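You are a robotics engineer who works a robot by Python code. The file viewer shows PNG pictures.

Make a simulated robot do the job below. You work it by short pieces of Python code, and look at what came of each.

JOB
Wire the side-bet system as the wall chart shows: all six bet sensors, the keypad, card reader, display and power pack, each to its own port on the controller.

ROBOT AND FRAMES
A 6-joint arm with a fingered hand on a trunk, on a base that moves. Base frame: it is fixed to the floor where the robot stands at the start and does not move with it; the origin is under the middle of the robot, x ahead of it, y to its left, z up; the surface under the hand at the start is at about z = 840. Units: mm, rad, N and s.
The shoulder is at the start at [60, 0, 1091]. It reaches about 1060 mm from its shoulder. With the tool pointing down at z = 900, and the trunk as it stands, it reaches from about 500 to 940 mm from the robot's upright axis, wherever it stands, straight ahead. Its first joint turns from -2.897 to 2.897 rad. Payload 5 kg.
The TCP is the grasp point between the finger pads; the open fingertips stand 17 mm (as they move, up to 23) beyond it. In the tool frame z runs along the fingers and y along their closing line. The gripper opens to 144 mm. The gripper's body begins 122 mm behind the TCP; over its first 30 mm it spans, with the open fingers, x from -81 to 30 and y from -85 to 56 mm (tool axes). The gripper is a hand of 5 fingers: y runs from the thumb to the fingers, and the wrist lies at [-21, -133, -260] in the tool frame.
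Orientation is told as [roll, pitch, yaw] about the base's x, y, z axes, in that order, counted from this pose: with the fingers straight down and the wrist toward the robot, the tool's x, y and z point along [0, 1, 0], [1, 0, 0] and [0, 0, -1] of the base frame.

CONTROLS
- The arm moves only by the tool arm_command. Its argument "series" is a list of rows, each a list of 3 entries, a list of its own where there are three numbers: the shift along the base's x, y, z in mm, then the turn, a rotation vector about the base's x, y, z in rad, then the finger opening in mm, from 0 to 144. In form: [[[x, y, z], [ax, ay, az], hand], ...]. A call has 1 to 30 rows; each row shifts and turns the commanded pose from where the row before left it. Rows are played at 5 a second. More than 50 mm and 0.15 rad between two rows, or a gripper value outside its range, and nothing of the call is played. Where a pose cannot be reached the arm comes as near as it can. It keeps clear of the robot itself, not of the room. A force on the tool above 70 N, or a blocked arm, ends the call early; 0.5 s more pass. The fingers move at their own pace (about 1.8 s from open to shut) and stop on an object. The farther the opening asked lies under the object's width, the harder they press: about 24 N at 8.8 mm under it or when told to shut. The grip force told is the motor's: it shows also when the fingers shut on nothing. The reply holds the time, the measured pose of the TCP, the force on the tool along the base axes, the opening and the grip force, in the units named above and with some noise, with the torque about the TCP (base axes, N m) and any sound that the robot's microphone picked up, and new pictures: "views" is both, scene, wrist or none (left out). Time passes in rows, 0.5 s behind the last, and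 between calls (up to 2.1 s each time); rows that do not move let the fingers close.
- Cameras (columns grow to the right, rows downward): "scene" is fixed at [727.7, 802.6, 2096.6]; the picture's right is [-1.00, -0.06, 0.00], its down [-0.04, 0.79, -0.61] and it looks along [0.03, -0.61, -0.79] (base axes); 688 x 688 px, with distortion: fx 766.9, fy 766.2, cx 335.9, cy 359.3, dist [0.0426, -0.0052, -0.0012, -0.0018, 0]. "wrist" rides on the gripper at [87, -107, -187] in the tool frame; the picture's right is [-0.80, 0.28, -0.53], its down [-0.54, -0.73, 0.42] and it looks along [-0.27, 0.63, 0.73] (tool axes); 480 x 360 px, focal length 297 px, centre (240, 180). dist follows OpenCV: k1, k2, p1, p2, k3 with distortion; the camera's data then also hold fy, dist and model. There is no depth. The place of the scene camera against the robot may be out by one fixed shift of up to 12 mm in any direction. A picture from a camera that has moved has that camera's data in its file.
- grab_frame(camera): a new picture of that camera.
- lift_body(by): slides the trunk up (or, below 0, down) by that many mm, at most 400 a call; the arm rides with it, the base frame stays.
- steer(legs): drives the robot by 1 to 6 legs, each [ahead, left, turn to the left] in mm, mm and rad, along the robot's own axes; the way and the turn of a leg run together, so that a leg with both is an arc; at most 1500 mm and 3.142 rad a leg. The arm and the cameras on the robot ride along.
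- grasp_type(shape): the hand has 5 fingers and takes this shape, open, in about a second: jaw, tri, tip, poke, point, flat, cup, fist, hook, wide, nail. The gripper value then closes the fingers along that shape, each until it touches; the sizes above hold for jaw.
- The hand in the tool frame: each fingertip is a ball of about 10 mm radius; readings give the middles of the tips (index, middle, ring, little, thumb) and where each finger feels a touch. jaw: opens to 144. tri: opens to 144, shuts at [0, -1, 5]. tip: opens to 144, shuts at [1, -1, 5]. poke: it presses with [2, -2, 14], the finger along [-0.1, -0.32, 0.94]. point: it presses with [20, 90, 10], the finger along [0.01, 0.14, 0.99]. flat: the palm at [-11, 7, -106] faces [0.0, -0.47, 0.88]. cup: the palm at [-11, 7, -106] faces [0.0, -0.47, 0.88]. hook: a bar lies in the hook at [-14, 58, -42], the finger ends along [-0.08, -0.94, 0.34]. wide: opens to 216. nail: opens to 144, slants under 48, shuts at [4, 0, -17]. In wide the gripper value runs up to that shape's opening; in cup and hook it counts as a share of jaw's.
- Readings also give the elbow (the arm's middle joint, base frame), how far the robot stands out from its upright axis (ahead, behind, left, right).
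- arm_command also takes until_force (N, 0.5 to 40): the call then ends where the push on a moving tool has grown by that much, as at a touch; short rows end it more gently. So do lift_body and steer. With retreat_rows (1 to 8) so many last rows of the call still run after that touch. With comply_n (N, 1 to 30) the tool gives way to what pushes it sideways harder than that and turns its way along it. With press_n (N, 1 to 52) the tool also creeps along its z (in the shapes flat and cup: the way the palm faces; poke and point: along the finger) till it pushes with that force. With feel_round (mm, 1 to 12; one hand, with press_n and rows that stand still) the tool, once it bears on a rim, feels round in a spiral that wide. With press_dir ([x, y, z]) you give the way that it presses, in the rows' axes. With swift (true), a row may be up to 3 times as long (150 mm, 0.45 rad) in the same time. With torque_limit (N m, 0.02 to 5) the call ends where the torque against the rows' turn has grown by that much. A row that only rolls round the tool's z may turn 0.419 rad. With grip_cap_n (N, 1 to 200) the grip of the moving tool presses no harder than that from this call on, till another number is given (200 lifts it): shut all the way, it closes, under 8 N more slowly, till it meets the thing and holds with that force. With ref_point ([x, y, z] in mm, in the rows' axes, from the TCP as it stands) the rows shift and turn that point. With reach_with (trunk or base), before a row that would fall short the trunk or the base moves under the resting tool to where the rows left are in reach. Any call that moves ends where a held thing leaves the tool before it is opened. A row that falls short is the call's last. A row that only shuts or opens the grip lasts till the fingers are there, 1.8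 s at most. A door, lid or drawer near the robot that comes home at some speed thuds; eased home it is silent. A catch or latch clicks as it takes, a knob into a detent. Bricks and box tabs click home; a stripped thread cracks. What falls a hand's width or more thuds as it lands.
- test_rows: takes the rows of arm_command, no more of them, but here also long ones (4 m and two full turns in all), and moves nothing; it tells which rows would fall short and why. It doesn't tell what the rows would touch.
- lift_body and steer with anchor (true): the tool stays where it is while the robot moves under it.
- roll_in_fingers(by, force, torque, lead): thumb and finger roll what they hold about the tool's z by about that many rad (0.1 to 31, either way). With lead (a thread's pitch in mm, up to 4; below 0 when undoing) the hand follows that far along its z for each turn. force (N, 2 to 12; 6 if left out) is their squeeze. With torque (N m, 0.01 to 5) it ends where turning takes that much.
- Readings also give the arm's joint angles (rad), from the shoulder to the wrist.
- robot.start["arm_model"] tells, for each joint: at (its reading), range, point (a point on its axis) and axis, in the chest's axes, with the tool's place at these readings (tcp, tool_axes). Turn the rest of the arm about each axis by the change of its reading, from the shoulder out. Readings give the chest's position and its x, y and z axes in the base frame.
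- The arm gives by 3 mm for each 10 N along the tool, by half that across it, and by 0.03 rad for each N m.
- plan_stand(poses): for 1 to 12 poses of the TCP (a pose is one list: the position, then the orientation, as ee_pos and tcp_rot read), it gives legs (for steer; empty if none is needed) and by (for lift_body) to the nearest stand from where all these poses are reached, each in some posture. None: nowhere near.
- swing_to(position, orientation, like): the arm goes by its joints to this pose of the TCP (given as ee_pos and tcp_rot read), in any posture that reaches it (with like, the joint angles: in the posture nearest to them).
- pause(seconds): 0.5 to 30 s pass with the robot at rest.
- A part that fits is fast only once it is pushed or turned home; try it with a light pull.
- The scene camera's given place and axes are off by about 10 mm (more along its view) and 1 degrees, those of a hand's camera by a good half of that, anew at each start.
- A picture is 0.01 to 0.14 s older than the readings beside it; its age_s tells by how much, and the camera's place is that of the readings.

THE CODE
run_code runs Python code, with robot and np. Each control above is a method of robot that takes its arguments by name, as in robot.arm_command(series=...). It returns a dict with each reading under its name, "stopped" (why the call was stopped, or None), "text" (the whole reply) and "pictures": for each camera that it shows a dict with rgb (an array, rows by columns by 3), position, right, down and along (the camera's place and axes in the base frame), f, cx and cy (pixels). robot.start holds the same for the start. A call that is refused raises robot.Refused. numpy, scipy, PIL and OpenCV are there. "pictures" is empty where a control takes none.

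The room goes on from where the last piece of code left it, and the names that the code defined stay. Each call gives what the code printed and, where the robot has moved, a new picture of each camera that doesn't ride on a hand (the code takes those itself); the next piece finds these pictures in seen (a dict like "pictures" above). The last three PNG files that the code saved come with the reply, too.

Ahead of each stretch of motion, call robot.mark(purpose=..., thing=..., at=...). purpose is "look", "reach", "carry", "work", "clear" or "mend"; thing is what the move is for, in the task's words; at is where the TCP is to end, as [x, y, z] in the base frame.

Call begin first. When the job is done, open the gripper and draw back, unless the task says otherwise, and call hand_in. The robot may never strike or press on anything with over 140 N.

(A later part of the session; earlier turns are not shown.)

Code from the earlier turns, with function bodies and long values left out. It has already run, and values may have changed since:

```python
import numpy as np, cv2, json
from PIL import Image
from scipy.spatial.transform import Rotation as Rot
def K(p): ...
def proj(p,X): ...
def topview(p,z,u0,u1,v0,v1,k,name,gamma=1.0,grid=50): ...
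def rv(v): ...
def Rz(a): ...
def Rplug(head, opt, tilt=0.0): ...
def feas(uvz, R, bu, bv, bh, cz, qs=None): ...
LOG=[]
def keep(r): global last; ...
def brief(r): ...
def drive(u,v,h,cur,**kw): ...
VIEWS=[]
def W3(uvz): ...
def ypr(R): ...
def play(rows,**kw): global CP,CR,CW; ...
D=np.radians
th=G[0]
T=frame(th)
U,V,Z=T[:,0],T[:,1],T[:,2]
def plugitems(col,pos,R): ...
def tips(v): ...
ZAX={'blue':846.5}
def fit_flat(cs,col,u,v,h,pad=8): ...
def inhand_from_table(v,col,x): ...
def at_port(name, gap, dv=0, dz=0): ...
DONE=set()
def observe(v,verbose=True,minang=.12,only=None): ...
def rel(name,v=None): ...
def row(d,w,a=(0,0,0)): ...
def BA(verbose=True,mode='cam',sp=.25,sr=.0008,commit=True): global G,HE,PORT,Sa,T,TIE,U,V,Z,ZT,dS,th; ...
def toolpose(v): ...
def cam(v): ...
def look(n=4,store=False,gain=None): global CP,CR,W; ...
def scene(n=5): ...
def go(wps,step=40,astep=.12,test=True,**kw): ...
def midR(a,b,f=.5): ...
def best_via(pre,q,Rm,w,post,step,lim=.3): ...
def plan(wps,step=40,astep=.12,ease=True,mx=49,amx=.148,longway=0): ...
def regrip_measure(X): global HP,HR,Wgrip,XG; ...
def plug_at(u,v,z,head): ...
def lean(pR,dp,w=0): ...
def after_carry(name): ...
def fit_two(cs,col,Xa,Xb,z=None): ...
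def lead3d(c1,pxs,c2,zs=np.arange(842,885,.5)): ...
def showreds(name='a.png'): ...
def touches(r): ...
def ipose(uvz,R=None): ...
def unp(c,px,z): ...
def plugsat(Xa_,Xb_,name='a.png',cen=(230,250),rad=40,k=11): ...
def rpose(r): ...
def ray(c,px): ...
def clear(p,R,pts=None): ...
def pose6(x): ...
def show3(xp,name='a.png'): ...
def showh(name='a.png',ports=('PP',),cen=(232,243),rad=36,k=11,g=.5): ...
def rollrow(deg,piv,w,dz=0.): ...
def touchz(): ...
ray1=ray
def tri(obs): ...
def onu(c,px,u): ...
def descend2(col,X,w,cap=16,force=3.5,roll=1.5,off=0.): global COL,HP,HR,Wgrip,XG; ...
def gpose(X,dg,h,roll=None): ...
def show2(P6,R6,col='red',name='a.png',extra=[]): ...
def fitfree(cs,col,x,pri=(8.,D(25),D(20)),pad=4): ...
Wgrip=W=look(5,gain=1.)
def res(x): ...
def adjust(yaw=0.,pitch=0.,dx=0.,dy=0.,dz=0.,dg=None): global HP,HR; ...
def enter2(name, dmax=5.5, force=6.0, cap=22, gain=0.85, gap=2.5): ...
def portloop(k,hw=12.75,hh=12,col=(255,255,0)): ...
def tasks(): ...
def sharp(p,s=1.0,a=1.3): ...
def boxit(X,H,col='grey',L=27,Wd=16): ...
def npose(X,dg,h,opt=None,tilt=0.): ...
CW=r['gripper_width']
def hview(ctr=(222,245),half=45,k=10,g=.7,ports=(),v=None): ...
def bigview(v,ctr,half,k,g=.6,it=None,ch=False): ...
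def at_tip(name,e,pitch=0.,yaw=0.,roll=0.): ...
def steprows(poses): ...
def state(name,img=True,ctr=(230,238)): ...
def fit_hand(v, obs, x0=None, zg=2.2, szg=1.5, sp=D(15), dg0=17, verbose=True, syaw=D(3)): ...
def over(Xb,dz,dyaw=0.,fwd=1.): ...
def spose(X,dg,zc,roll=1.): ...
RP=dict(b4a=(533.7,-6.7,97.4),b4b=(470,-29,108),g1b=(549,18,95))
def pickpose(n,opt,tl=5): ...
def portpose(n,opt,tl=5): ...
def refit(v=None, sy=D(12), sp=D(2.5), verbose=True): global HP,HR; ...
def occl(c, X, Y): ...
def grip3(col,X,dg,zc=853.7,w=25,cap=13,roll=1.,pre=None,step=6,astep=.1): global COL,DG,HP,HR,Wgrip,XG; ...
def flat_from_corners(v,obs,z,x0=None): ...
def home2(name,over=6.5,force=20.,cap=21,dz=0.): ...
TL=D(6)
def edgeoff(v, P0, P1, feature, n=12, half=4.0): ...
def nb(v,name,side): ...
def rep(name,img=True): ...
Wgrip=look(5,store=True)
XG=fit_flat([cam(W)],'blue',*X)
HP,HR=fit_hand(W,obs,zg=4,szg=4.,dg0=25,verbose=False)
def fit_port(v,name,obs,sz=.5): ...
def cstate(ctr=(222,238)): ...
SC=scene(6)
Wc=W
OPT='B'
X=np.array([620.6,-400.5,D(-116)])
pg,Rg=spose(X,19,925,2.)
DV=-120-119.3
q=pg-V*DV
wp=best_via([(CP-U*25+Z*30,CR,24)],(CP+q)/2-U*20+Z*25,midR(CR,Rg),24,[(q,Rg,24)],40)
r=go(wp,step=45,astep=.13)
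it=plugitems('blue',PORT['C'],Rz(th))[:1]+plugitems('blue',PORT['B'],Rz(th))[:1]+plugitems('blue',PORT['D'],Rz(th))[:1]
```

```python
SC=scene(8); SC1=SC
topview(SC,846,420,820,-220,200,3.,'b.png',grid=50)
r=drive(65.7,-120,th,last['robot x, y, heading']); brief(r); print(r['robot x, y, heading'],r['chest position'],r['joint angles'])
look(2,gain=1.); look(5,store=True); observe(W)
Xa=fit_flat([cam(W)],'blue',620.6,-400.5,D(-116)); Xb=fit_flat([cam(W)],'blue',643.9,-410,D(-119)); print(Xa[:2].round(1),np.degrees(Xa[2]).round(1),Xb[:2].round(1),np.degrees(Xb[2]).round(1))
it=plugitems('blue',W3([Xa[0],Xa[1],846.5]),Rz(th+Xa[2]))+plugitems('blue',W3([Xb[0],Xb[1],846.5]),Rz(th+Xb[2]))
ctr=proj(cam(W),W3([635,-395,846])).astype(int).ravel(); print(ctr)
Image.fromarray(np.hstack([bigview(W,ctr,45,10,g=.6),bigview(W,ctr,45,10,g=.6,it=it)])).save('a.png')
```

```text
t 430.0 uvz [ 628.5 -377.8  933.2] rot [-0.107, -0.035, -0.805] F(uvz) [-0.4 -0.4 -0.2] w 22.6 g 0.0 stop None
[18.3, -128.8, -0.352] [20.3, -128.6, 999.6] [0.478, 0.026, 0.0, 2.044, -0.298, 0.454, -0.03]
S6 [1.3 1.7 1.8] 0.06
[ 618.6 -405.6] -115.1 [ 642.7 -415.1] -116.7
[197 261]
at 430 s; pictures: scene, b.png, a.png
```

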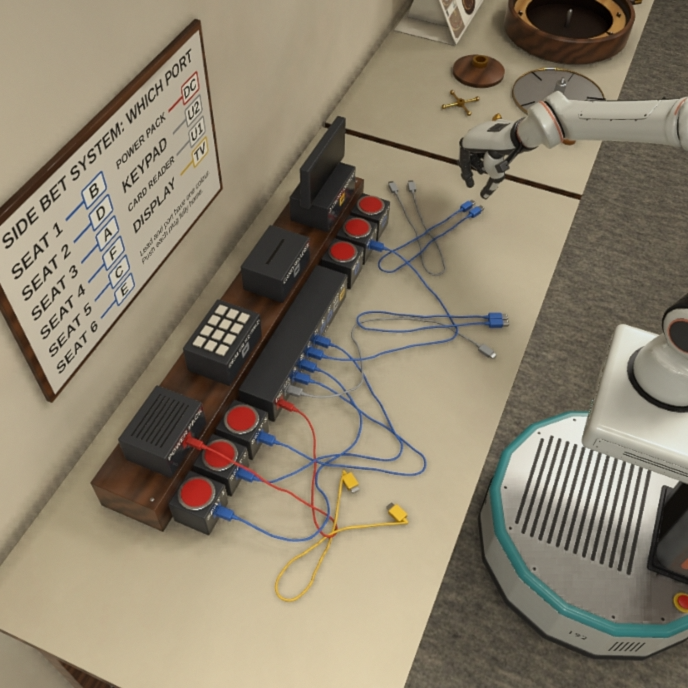

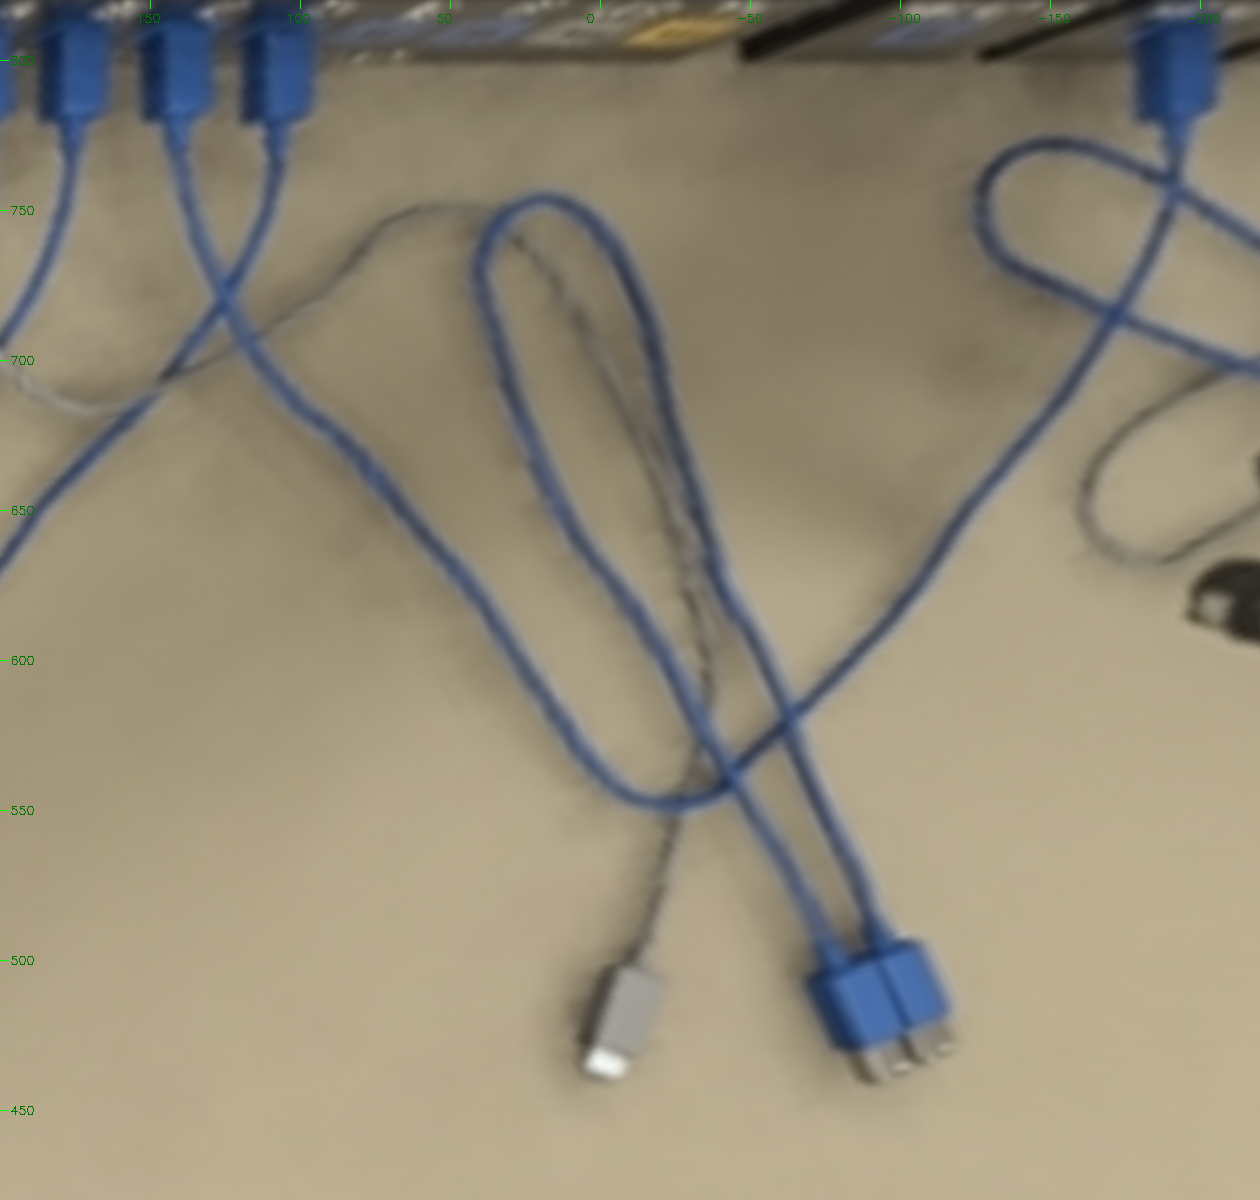

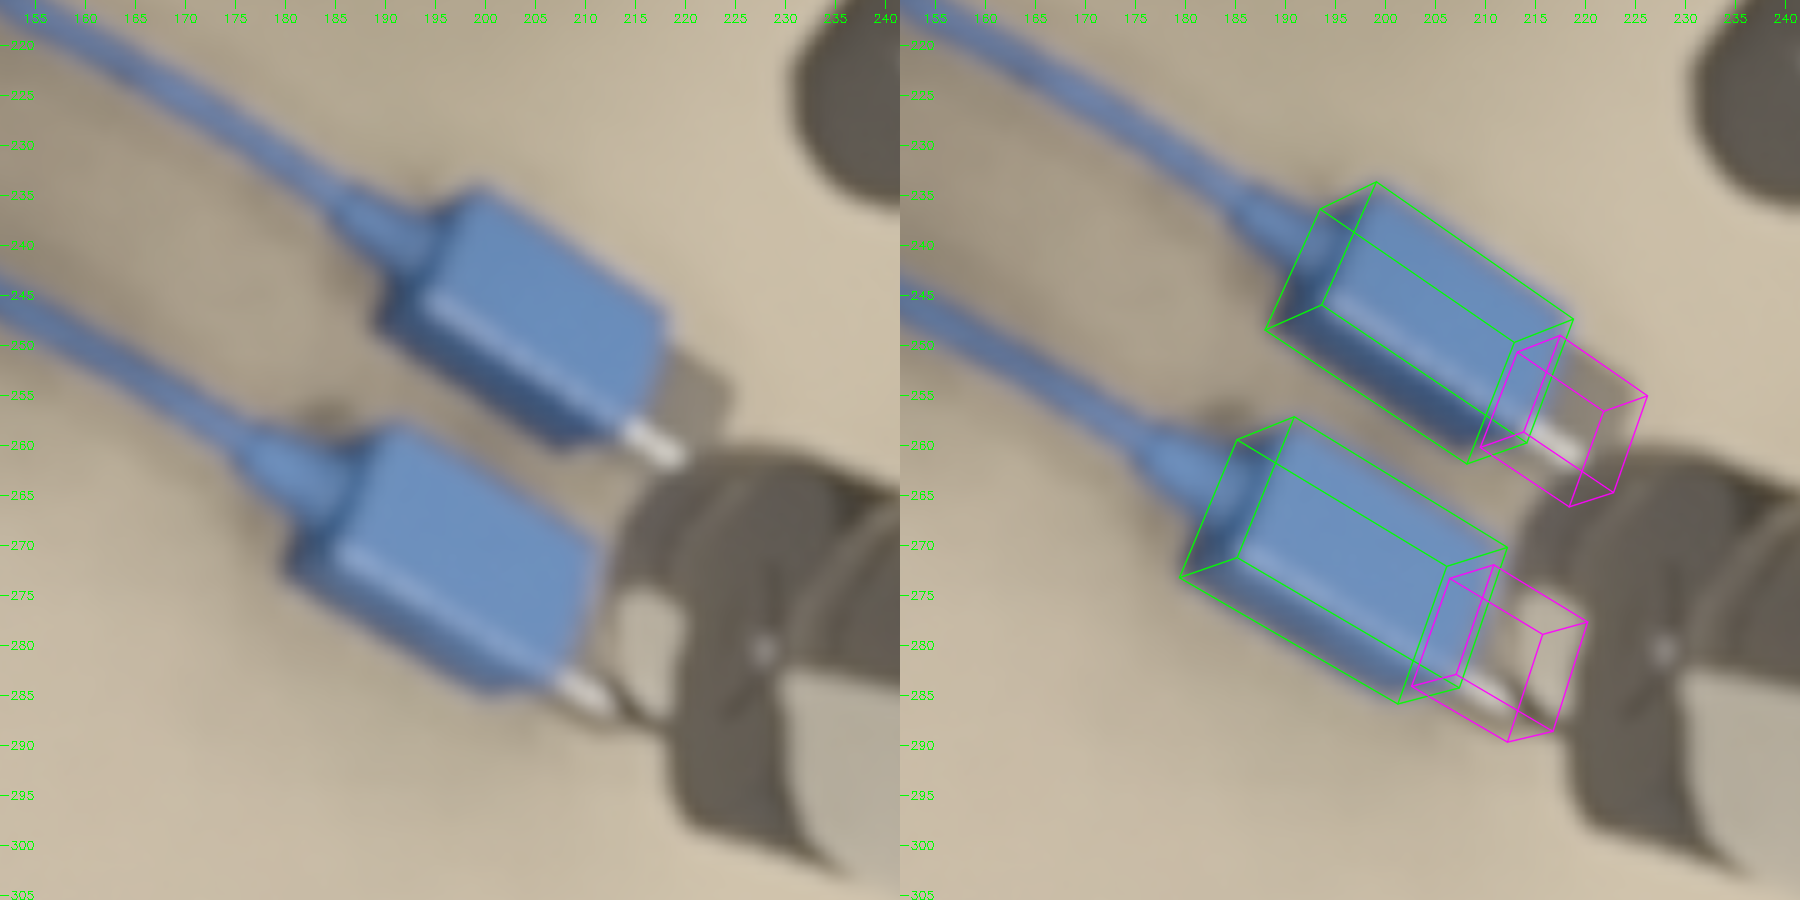

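```python
COL='blue'; DG=20.
def lat(X,y): return np.array([X[0]-y*np.sin(X[2]),X[1]+y*np.cos(X[2]),X[2]])
f=np.array(W['read']['fingertips']); print(f[[0,4]])
def idxpose(X,dg,yc,zc,roll=2.):
    R=Rplug(X[2],OPT,TL)@rv([-D(roll),0,0]); Y=lat(X,yc); fi=np.array(last['fingertips'][0]); fi[0]=.8
    return W3([Y[0]-dg*np.cos(X[2]),Y[1]-dg*np.sin(X[2]),zc])-R@fi,R
p1,R1=idxpose(Xa,20,10,869)
r=go([(p1,R1,24)],step=25)
look(2,gain=1.); look(4)
Xa=fit_flat([cam(W)],'blue',*Xa); Xb=fit_flat([cam(W)],'blue',*Xb); print(Xa[:2].round(1),np.degrees(Xa[2]).round(1),Xb[:2].round(1),np.degrees(Xb[2]).round(1))
def relp(P,X):
    q=np.atleast_2d(P)@T; d=q[:,:2]-X[:2]; c,s=np.cos(X[2]),np.sin(X[2]); return np.c_[d[:,0]*c+d[:,1]*s,-d[:,0]*s+d[:,1]*c,q[:,2]].round(1)
print(relp(tips(W),Xa).tolist(),relp(W3([Xb[0],Xb[1],846.5]),Xa))
def flatitems(X,col='blue'): return plugitems(col,W3([X[0],X[1],ZAX[col]]),Rz(th+X[2]))
Image.fromarray(np.hstack([bigview(W,(235,245),45,10,g=.6),bigview(W,(235,245),45,10,g=.6,it=flatitems(Xa)+flatitems(Xb))])).save('a.png')
```

```text
[[  1.5  23.    5. ]
 [  0.6 -23.2   3.8]]
t 431.9 uvz [ 616.9 -381.9  872.5] rot [-0.1, -0.035, -0.789] F(uvz) [ 0.2 -0.6  0.1] w 22.6 g 0.0 stop None
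[ 619.5 -405.9] -115.4 [ 591.  -411.1] -87.6
[[-21.9, 10.8, 868.2], [-20.6, -35.4, 867.9]] [[ 16.9 -23.5 846.5]]
at 432 s; pictures: scene, a.png
```

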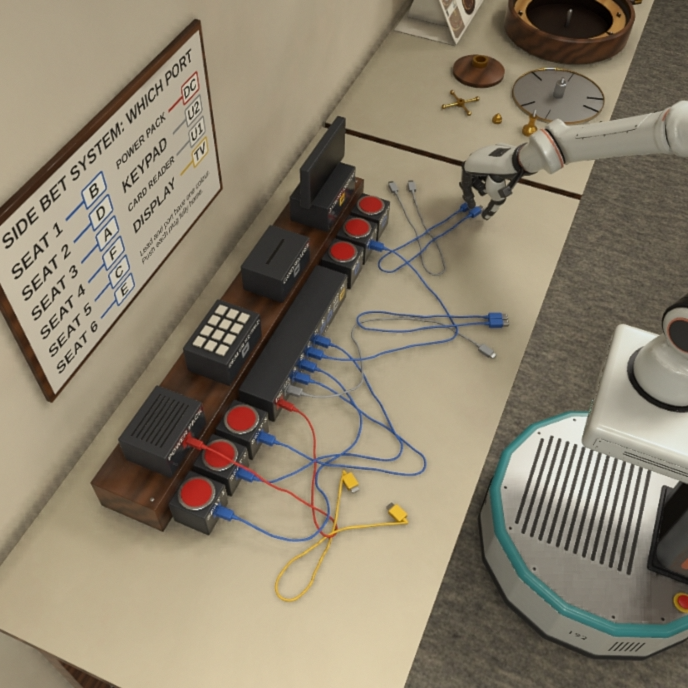

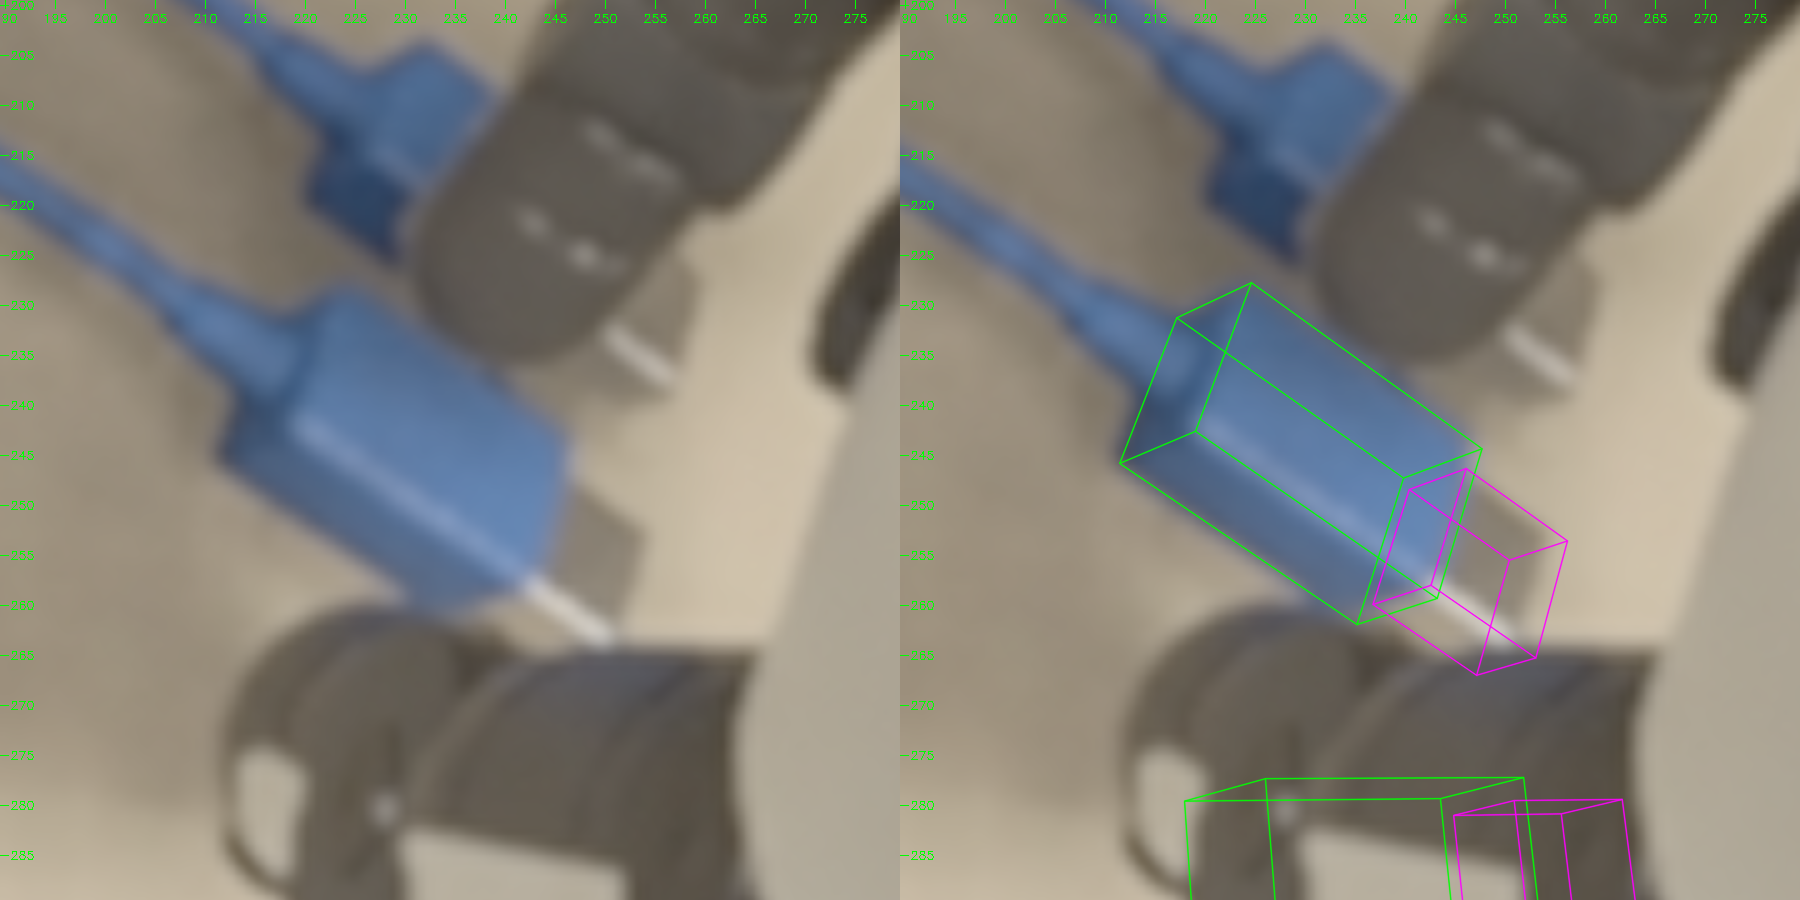

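```python
Xb=np.array([643.4,-415.3,D(-116.7)])
ps=[idxpose(Xa,21,10.5,863),idxpose(Xa,20.5,14,860.3),idxpose(Xa,20,18.5,856.5),idxpose(Xa,20,21.5,855.2)]
rows=steprows(ps)
for rw in rows: rw[2]=24.
r=play(rows,until_force=3); brief(r)
look(2,gain=1.); look(4)
Xa=fit_flat([cam(W)],'blue',*Xa); print(Xa[:2].round(1),np.degrees(Xa[2]).round(1),relp(tips(W),Xa).tolist(),touchz())
Image.fromarray(np.hstack([bigview(W,(238,238),50,9,g=.6),bigview(W,(238,238),50,9,g=.6,it=flatitems(Xa))])).save('a.png')
```

```text
t 433.0 uvz [ 615.7 -381.   867.3] rot [-0.106, -0.042, -0.795] F(uvz) [ 0.7 -0.9  1.2] w 22.8 g 0.0 stop stopped in row 3: the force on the tool changed by as much as was asked; the commanded pose now lies on the row's line, as far along as the tool got
[ 618.3 -405.5] -116.2 [[-21.1, 8.5, 861.8], [-20.3, -35.8, 862.3]] [array([ 634.3, -390.7,  852.8])]
at 433 s; pictures: scene, a.png
```

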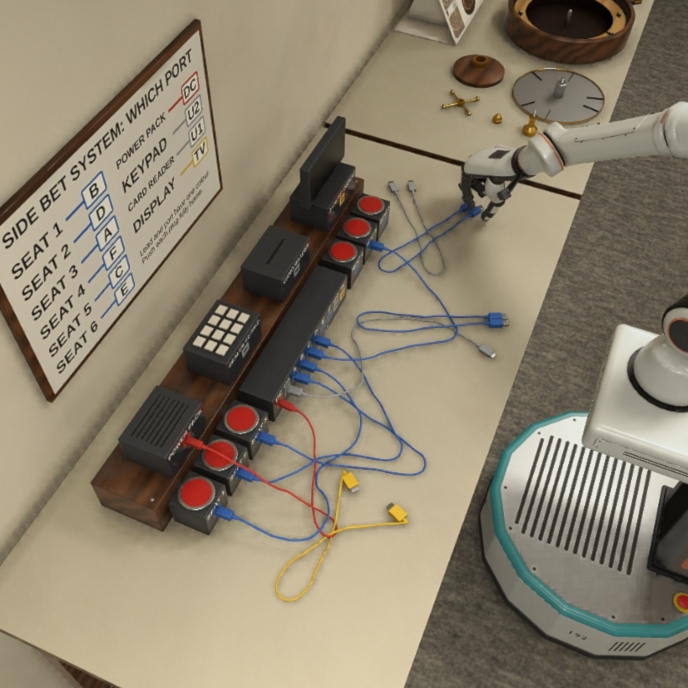

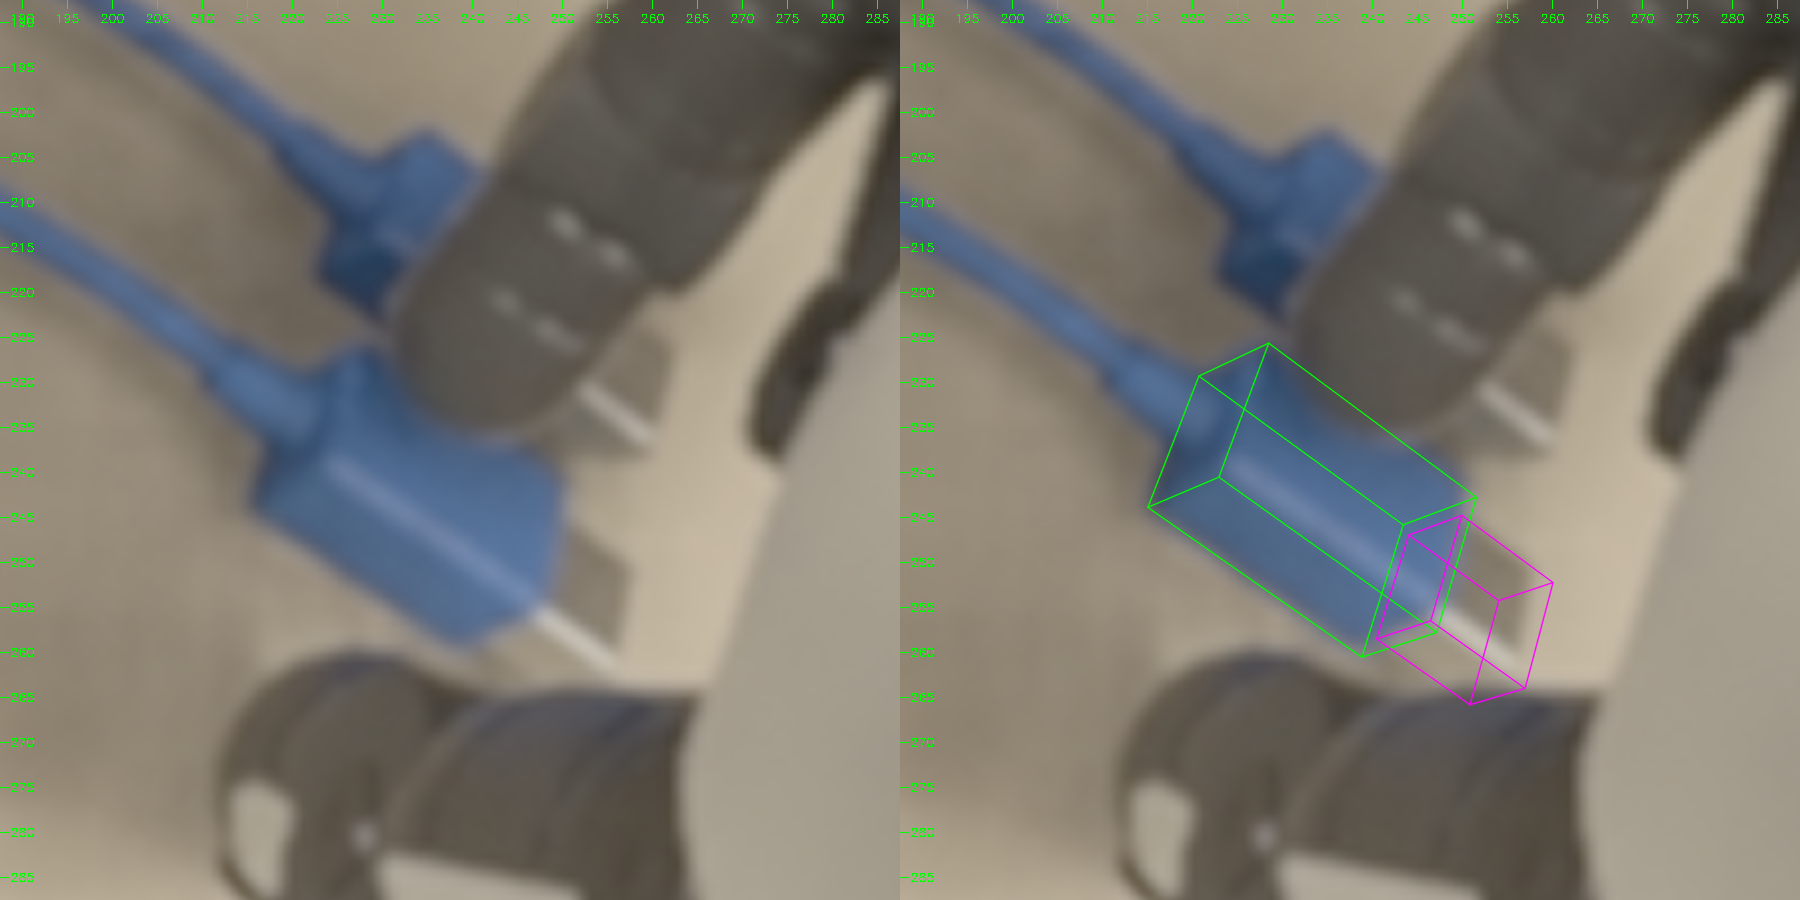

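```python
ps=[idxpose(Xa,21,13,863),idxpose(Xa,20.5,19,862),idxpose(Xa,20,22,859),idxpose(Xa,20,22,855.5)]
rows=steprows(ps)
for rw in rows: rw[2]=24.
r=play(rows,until_force=3.5); brief(r)
look(2,gain=1.); look(4)
Xa=fit_flat([cam(W)],'blue',*Xa); print(Xa[:2].round(1),np.degrees(Xa[2]).round(1),relp(tips(W),Xa).tolist(),touchz())
Image.fromarray(np.hstack([bigview(W,(238,238),50,9,g=.6),bigview(W,(238,238),50,9,g=.6,it=flatitems(Xa))])).save('a.png')
```

```text
t 434.6 uvz [ 628.3 -387.5  860.3] rot [-0.107, -0.028, -0.81] F(uvz) [-0.1 -0.  -0.7] w 24.2 g 0.1 stop None
[ 619.3 -405.1] -114.9 [[-20.0, 21.7, 856.5], [-20.6, -22.6, 856.1]] []
at 435 s; pictures: scene, a.png
```

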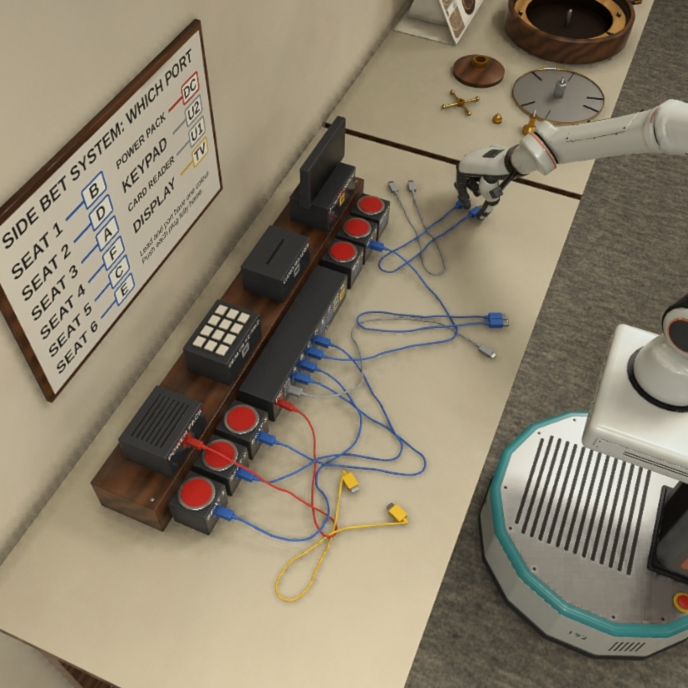

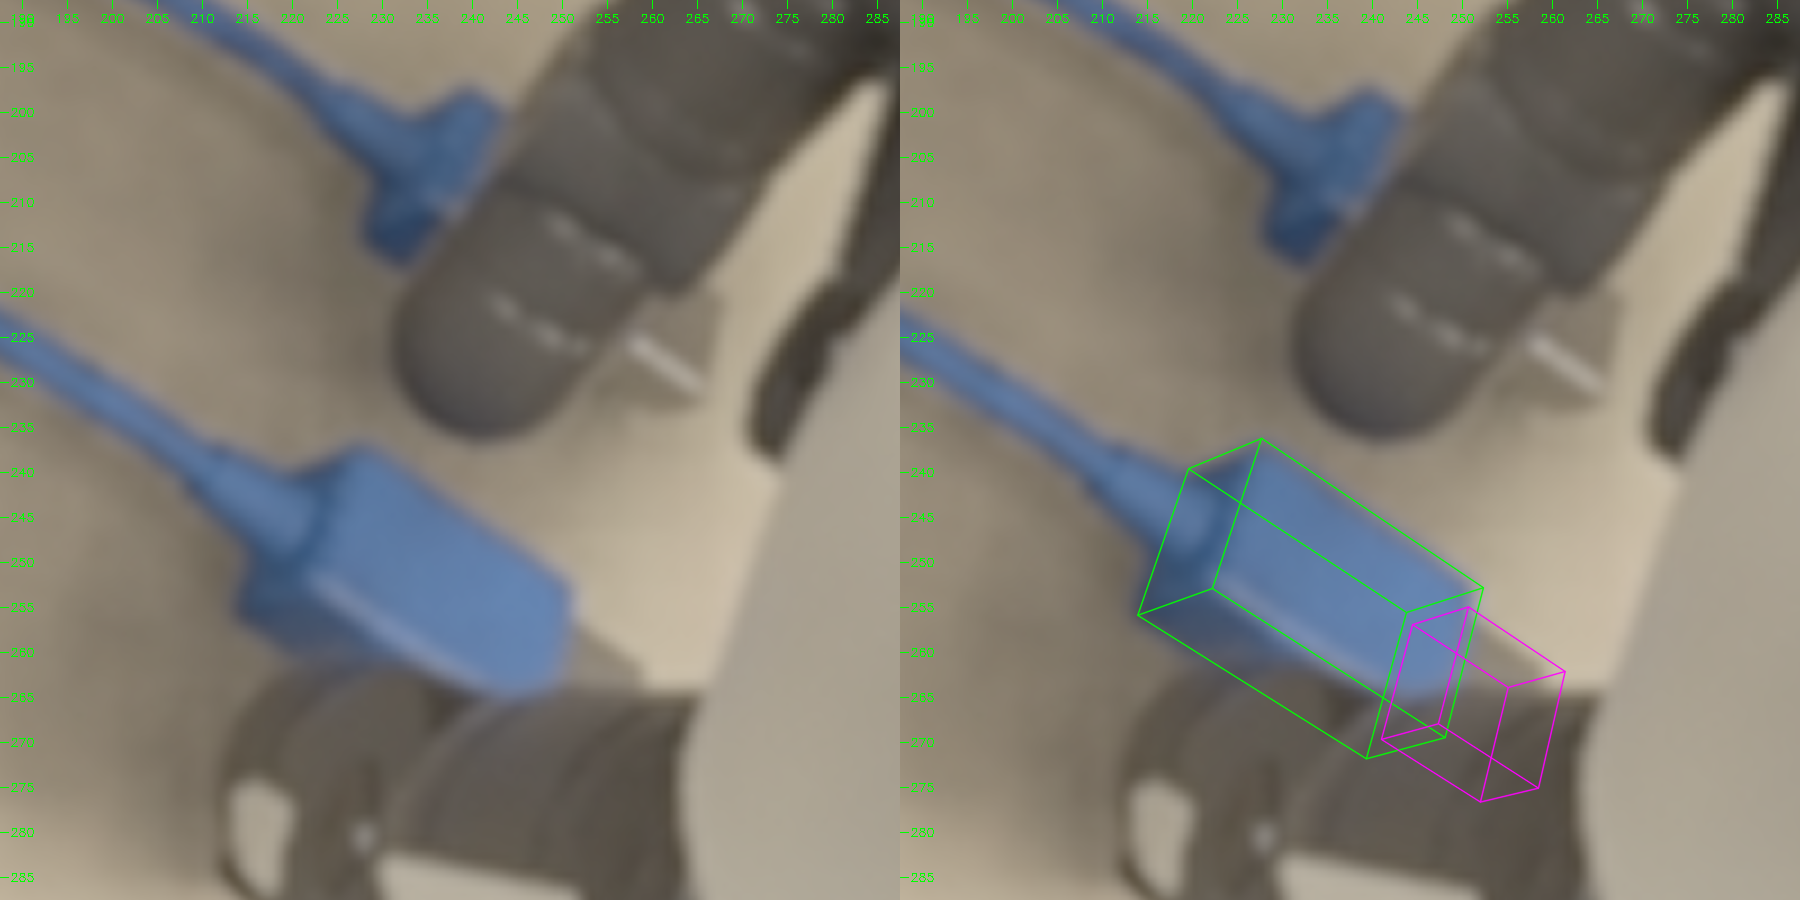

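```python
def pinch(X,dg,zc=853.7,cap=13,roll=2.,col='blue',w=None):
    global COL,DG,Wgrip,XG,HP,HR
    COL=col; DG=dg; pg,Rg=spose(X,dg,zc,roll); d=(pg-CP)@T; a=Rot.from_matrix(Rg@CR.T).as_rotvec()@T
    r=play([row(d,w or CW-4,a),row([0,0,0],0)],grip_cap_n=cap); brief(r)
    if r['grip_force']<.5*cap: r=play([row([0,0,0],0)],grip_cap_n=cap); brief(r)
    look(2,gain=1.); Wgrip=look(5,store=True); XG=fit_flat([cam(W)],col,*X); HP,HR=inhand_from_table(W,col,XG)
    print('before',X[:2].round(1),np.degrees(X[2]).round(1),'after',XG[:2].round(1),np.degrees(XG[2]).round(1),'HP',HP.round(1),'yaw in hand',np.degrees(HR[1,0]).round(1))
    print(relp(tips(W),XG).tolist(),touchz(),W['read']['fingertips'][0::4])
    ctr=(218,243) if OPT=='A' else (238,250)
    Image.fromarray(np.hstack([bigview(W,ctr,36,12,g=.55),bigview(W,ctr,36,12,g=.55,it=flatitems(XG,col))])).save('a.png'); return r
r=pinch(Xa,20)
```

```text
t 436.1 uvz [ 628.1 -386.9  858.5] rot [-0.101, -0.036, -0.786] F(uvz) [ 0.1 -0.2  0. ] w 19.8 g 12.8 stop None
before [ 619.3 -405.1] -114.9 after [ 622.7 -405.3] -112.6 HP [-17.4   2.5  13.5] yaw in hand 2.0
[[-19.5, 14.5, 853.9], [-19.6, -17.7, 854.6]] [array([ 637.2, -389.5,  852.5]), array([ 622.1, -384.6,  855.2])] [[1.7, 16.6, 4.6], [0.5, -15.6, 2.9]]
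at 436 s; pictures: scene, a.png
```

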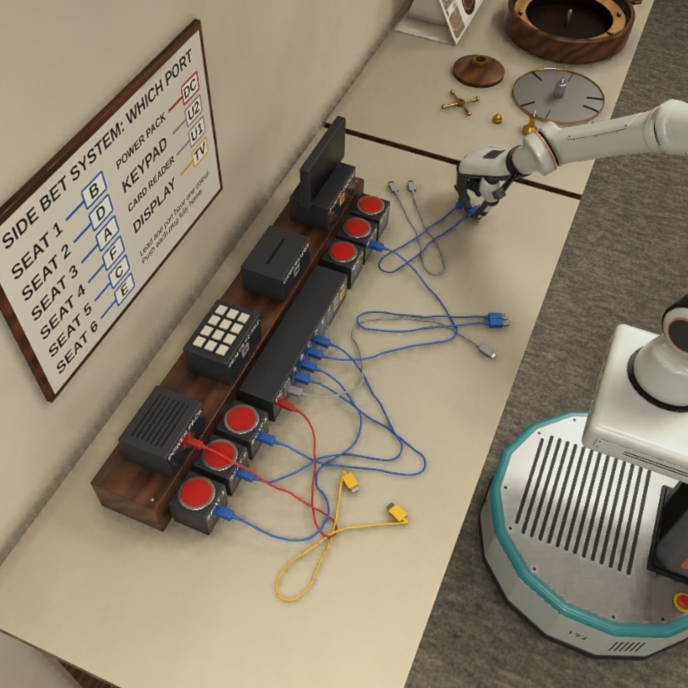

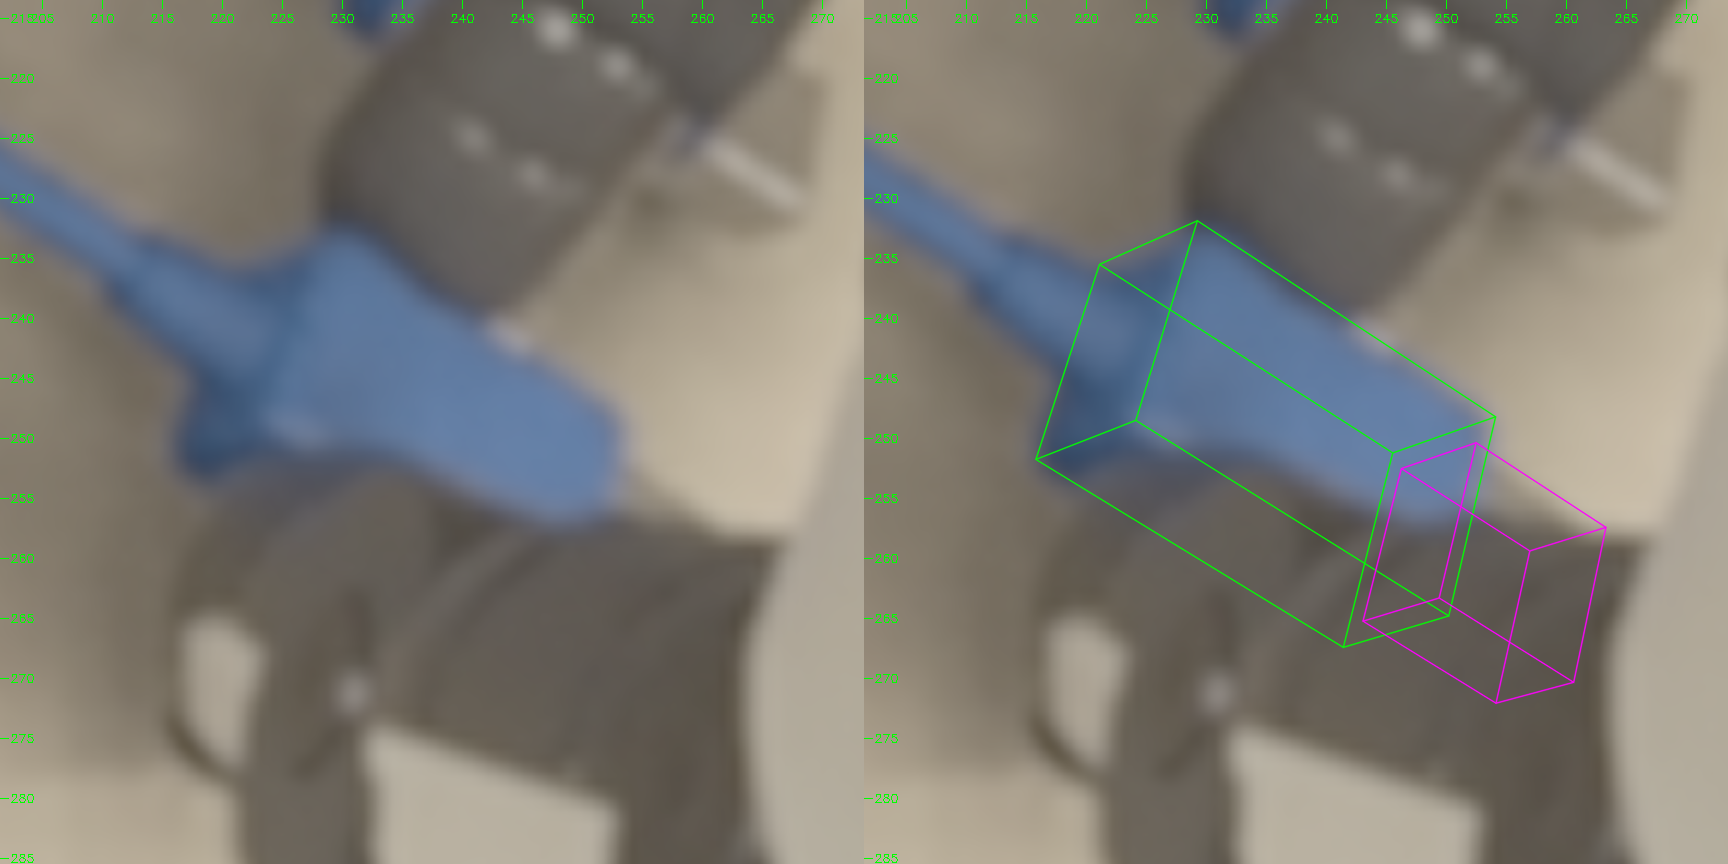

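```python
BB={'LF':[0,7.3,5.4],'LR':[-27.1,7.3,5.4],'RR':[-27.1,-7.3,5.4],'RRb':[-27.1,-7.3,-5.4],'RF':[0,-7.3,5.4],'RFb':[0,-7.3,-5.4],'tL':[12.2,5.6,3.9]}
obs=[(BB['LR'],(229.8,232.5)),(BB['LF'],(254,248.6)),(BB['RRb'],(215.7,252.2)),(BB['RR'],(223.7,249.5))]
x,res=flat_from_corners(W,obs,846.5,XG); print(x[:2].round(1),np.degrees(x[2]).round(1),res.round(1),relp(tips(W),x).tolist())
HP,HR=inhand_from_table(W,'blue',x); print(HP.round(1),np.degrees(HR[1,0]).round(1))
pe,Re=at_port('S6',14,0,1.5)
robot.mark(purpose='carry',thing='blue lead to the seat 6 sensor',at=at_port('S6',-12)[0].tolist())
wp=best_via([(CP+Z*22,CR,0)],W3([665,-320,905]),midR(CR,Re),0,[(pe-U*28+Z*8,Re,0),(pe,Re,0)],30)
r=go(wp,step=30,grip_cap_n=14)
def pview(name,ctr=(250,245),half=50,k=9,extra=()):
    p,R=toolpose(W); it=plugitems(COL,p+R@HP,R@HR)+list(extra)
    it.append(('loop',np.array([PORT[name]+a*V*12.75+b*Z*12 for a,b in((-1,-1),(1,-1),(1,1),(-1,1))]),(255,255,0)))
    Image.fromarray(np.hstack([bigview(W,ctr,half,k,g=.55),bigview(W,ctr,half,k,g=.55,it=it)])).save('a.png')
look(2,gain=1.); look(5,store=True); observe(W); rel('S6',W); print(W['read']['fingertips'][0::4]); pview('S6')
```

```text
[ 622.4 -405.3] -112.2 [-0.7  0.2 -0.   0.2  0.3  0.   0.4 -0.4] [[-19.5, 15.0, 853.9], [-19.8, -17.3, 854.6]]
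[-17.6   2.2  13.5] 2.4
via (20, 10, 0) jump 0.3 end q [ 0.42  0.77  0.    1.1   0.1   1.8  -2.67]
t 440.8 uvz [ 752.8 -249.3  887.9] rot [-0.098, -0.035, 1.173] F(uvz) [ 0.4 -0.6 -0.6] w 18.8 g 13.7 stop None
E [-0.3 -0.2  2.5] 0.06 | F [-0.4 -0.8  2.5] 0.03 | U2 [-0.3 -0.8  2.5] 0.07 | TV [-0.5 -0.6  2.5] 0.04 | KP [ 0.1 -1.2  2.5] 0.04
tip-port uvz [-14.82  -2.73   2.08] roll,pitch,yaw [ 0.01  0.22 -0.06]
[[1.2, 16.3, 3.7], [0.5, -15.6, 2.9]]
at 441 s; pictures: scene, a.png
```

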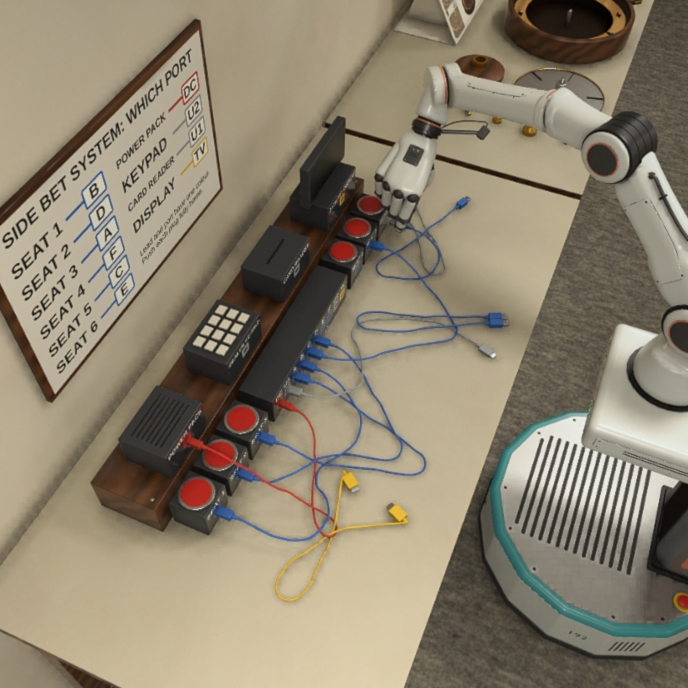

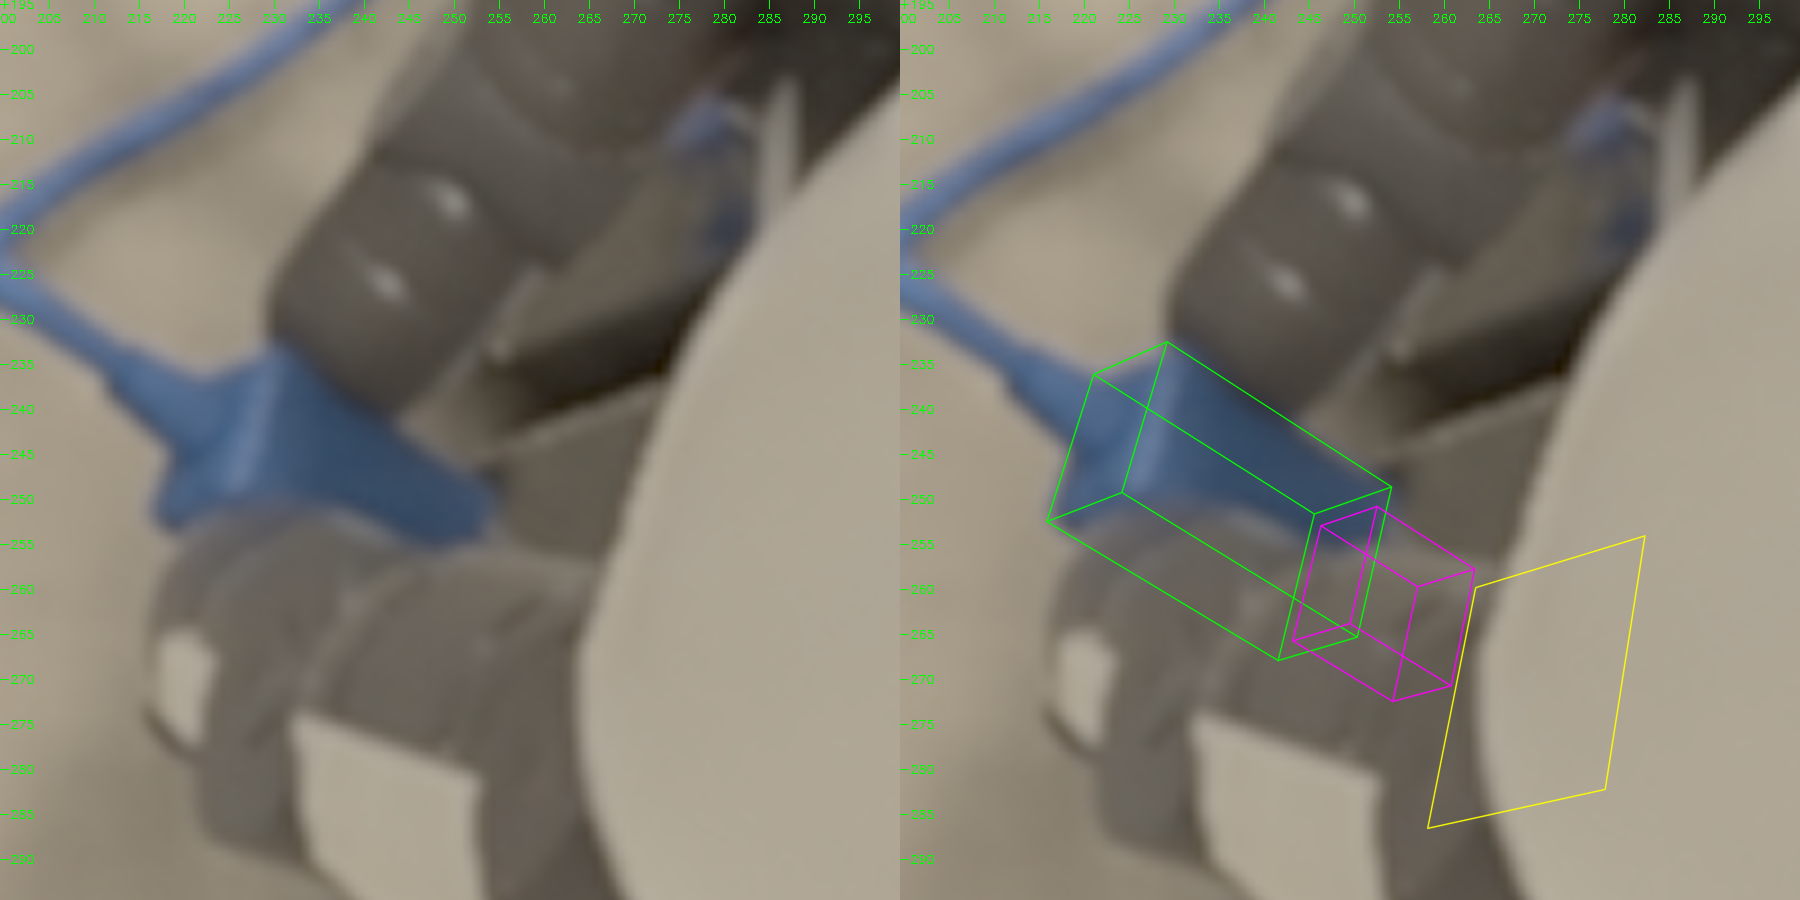

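```python
def triport(n,views=None,verbose=True):
    ob=[]
    for v in views or VIEWS:
        if 'obs' not in v: 
            try: observe(v,False)
            except Exception as e: continue
        if n in v.get('obs',{}): ob.append((cam(v),v['obs'][n],v['read']['time']))
    for c,px,t in ob:
        o,d=ray1(c,px); k=(PORT[n]-o)@U/(d@U); 
        if verbose: print(t,'cam',(o@T).round(0),'hit-port',((o+k*d-PORT[n])@T).round(1)[1:],'dir',(d@T).round(2))
    return ob
ob=triport('S6'); print(); ob=triport('S4'); print(PORT['S6']@T,PORT['S5']@T,PORT['S4']@T,PORT['S1']@T,PORT['S2']@T,PORT['S3']@T)
Image.fromarray(bigview(W,(238,248),28,16,g=.5)).save('a.png')
```

```text
369.5 cam [ 737.   35. 1051.] hit-port [-5.1 -5.1] dir [ 0.18 -0.83 -0.53]
430.0 cam [ 575. -232. 1107.] hit-port [-1.3 -1.4] dir [ 0.69 -0.05 -0.72]

0.0 cam [ 408.   32. 1358.] hit-port [-0.3 -0.5] dir [ 0.62 -0.19 -0.76]
2.4 cam [ 453.   40. 1359.] hit-port [ 0.  -0.9] dir [ 0.57 -0.21 -0.8 ]
46.3 cam [ 544.  442. 1042.] hit-port [-1.6  0.3] dir [ 0.42 -0.87 -0.27]
304.7 cam [ 573.   55. 1094.] hit-port [-1.  -0.3] dir [ 0.65 -0.41 -0.64]
306.9 cam [ 456.   55. 1095.] hit-port [-0.4 -0.8] dir [ 0.79 -0.33 -0.51]
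309.0 cam [ 457.   56. 1073.] hit-port [-0.1  0. ] dir [ 0.81 -0.34 -0.47]
310.6 cam [ 453.   46. 1071.] hit-port [ 0.4 -0.3] dir [ 0.83 -0.31 -0.47]
311.8 cam [ 452.   46. 1070.] hit-port [ 0.3 -0.7] dir [ 0.83 -0.31 -0.47]
366.3 cam [ 774.   18. 1054.] hit-port [-1.7 -2.2] dir [ 0.12 -0.5  -0.86]
369.5 cam [ 737.   35. 1051.] hit-port [-1.8 -4.7] dir [ 0.27 -0.54 -0.8 ]
[ 799.625 -245.503  873.806] [ 799.625 -165.711  873.806] [799.625 -85.919 873.806] [799.625 533.662 873.806] [799.625 453.87  873.806] [799.625 374.078 873.806]
at 441 s; pictures: a.png
```

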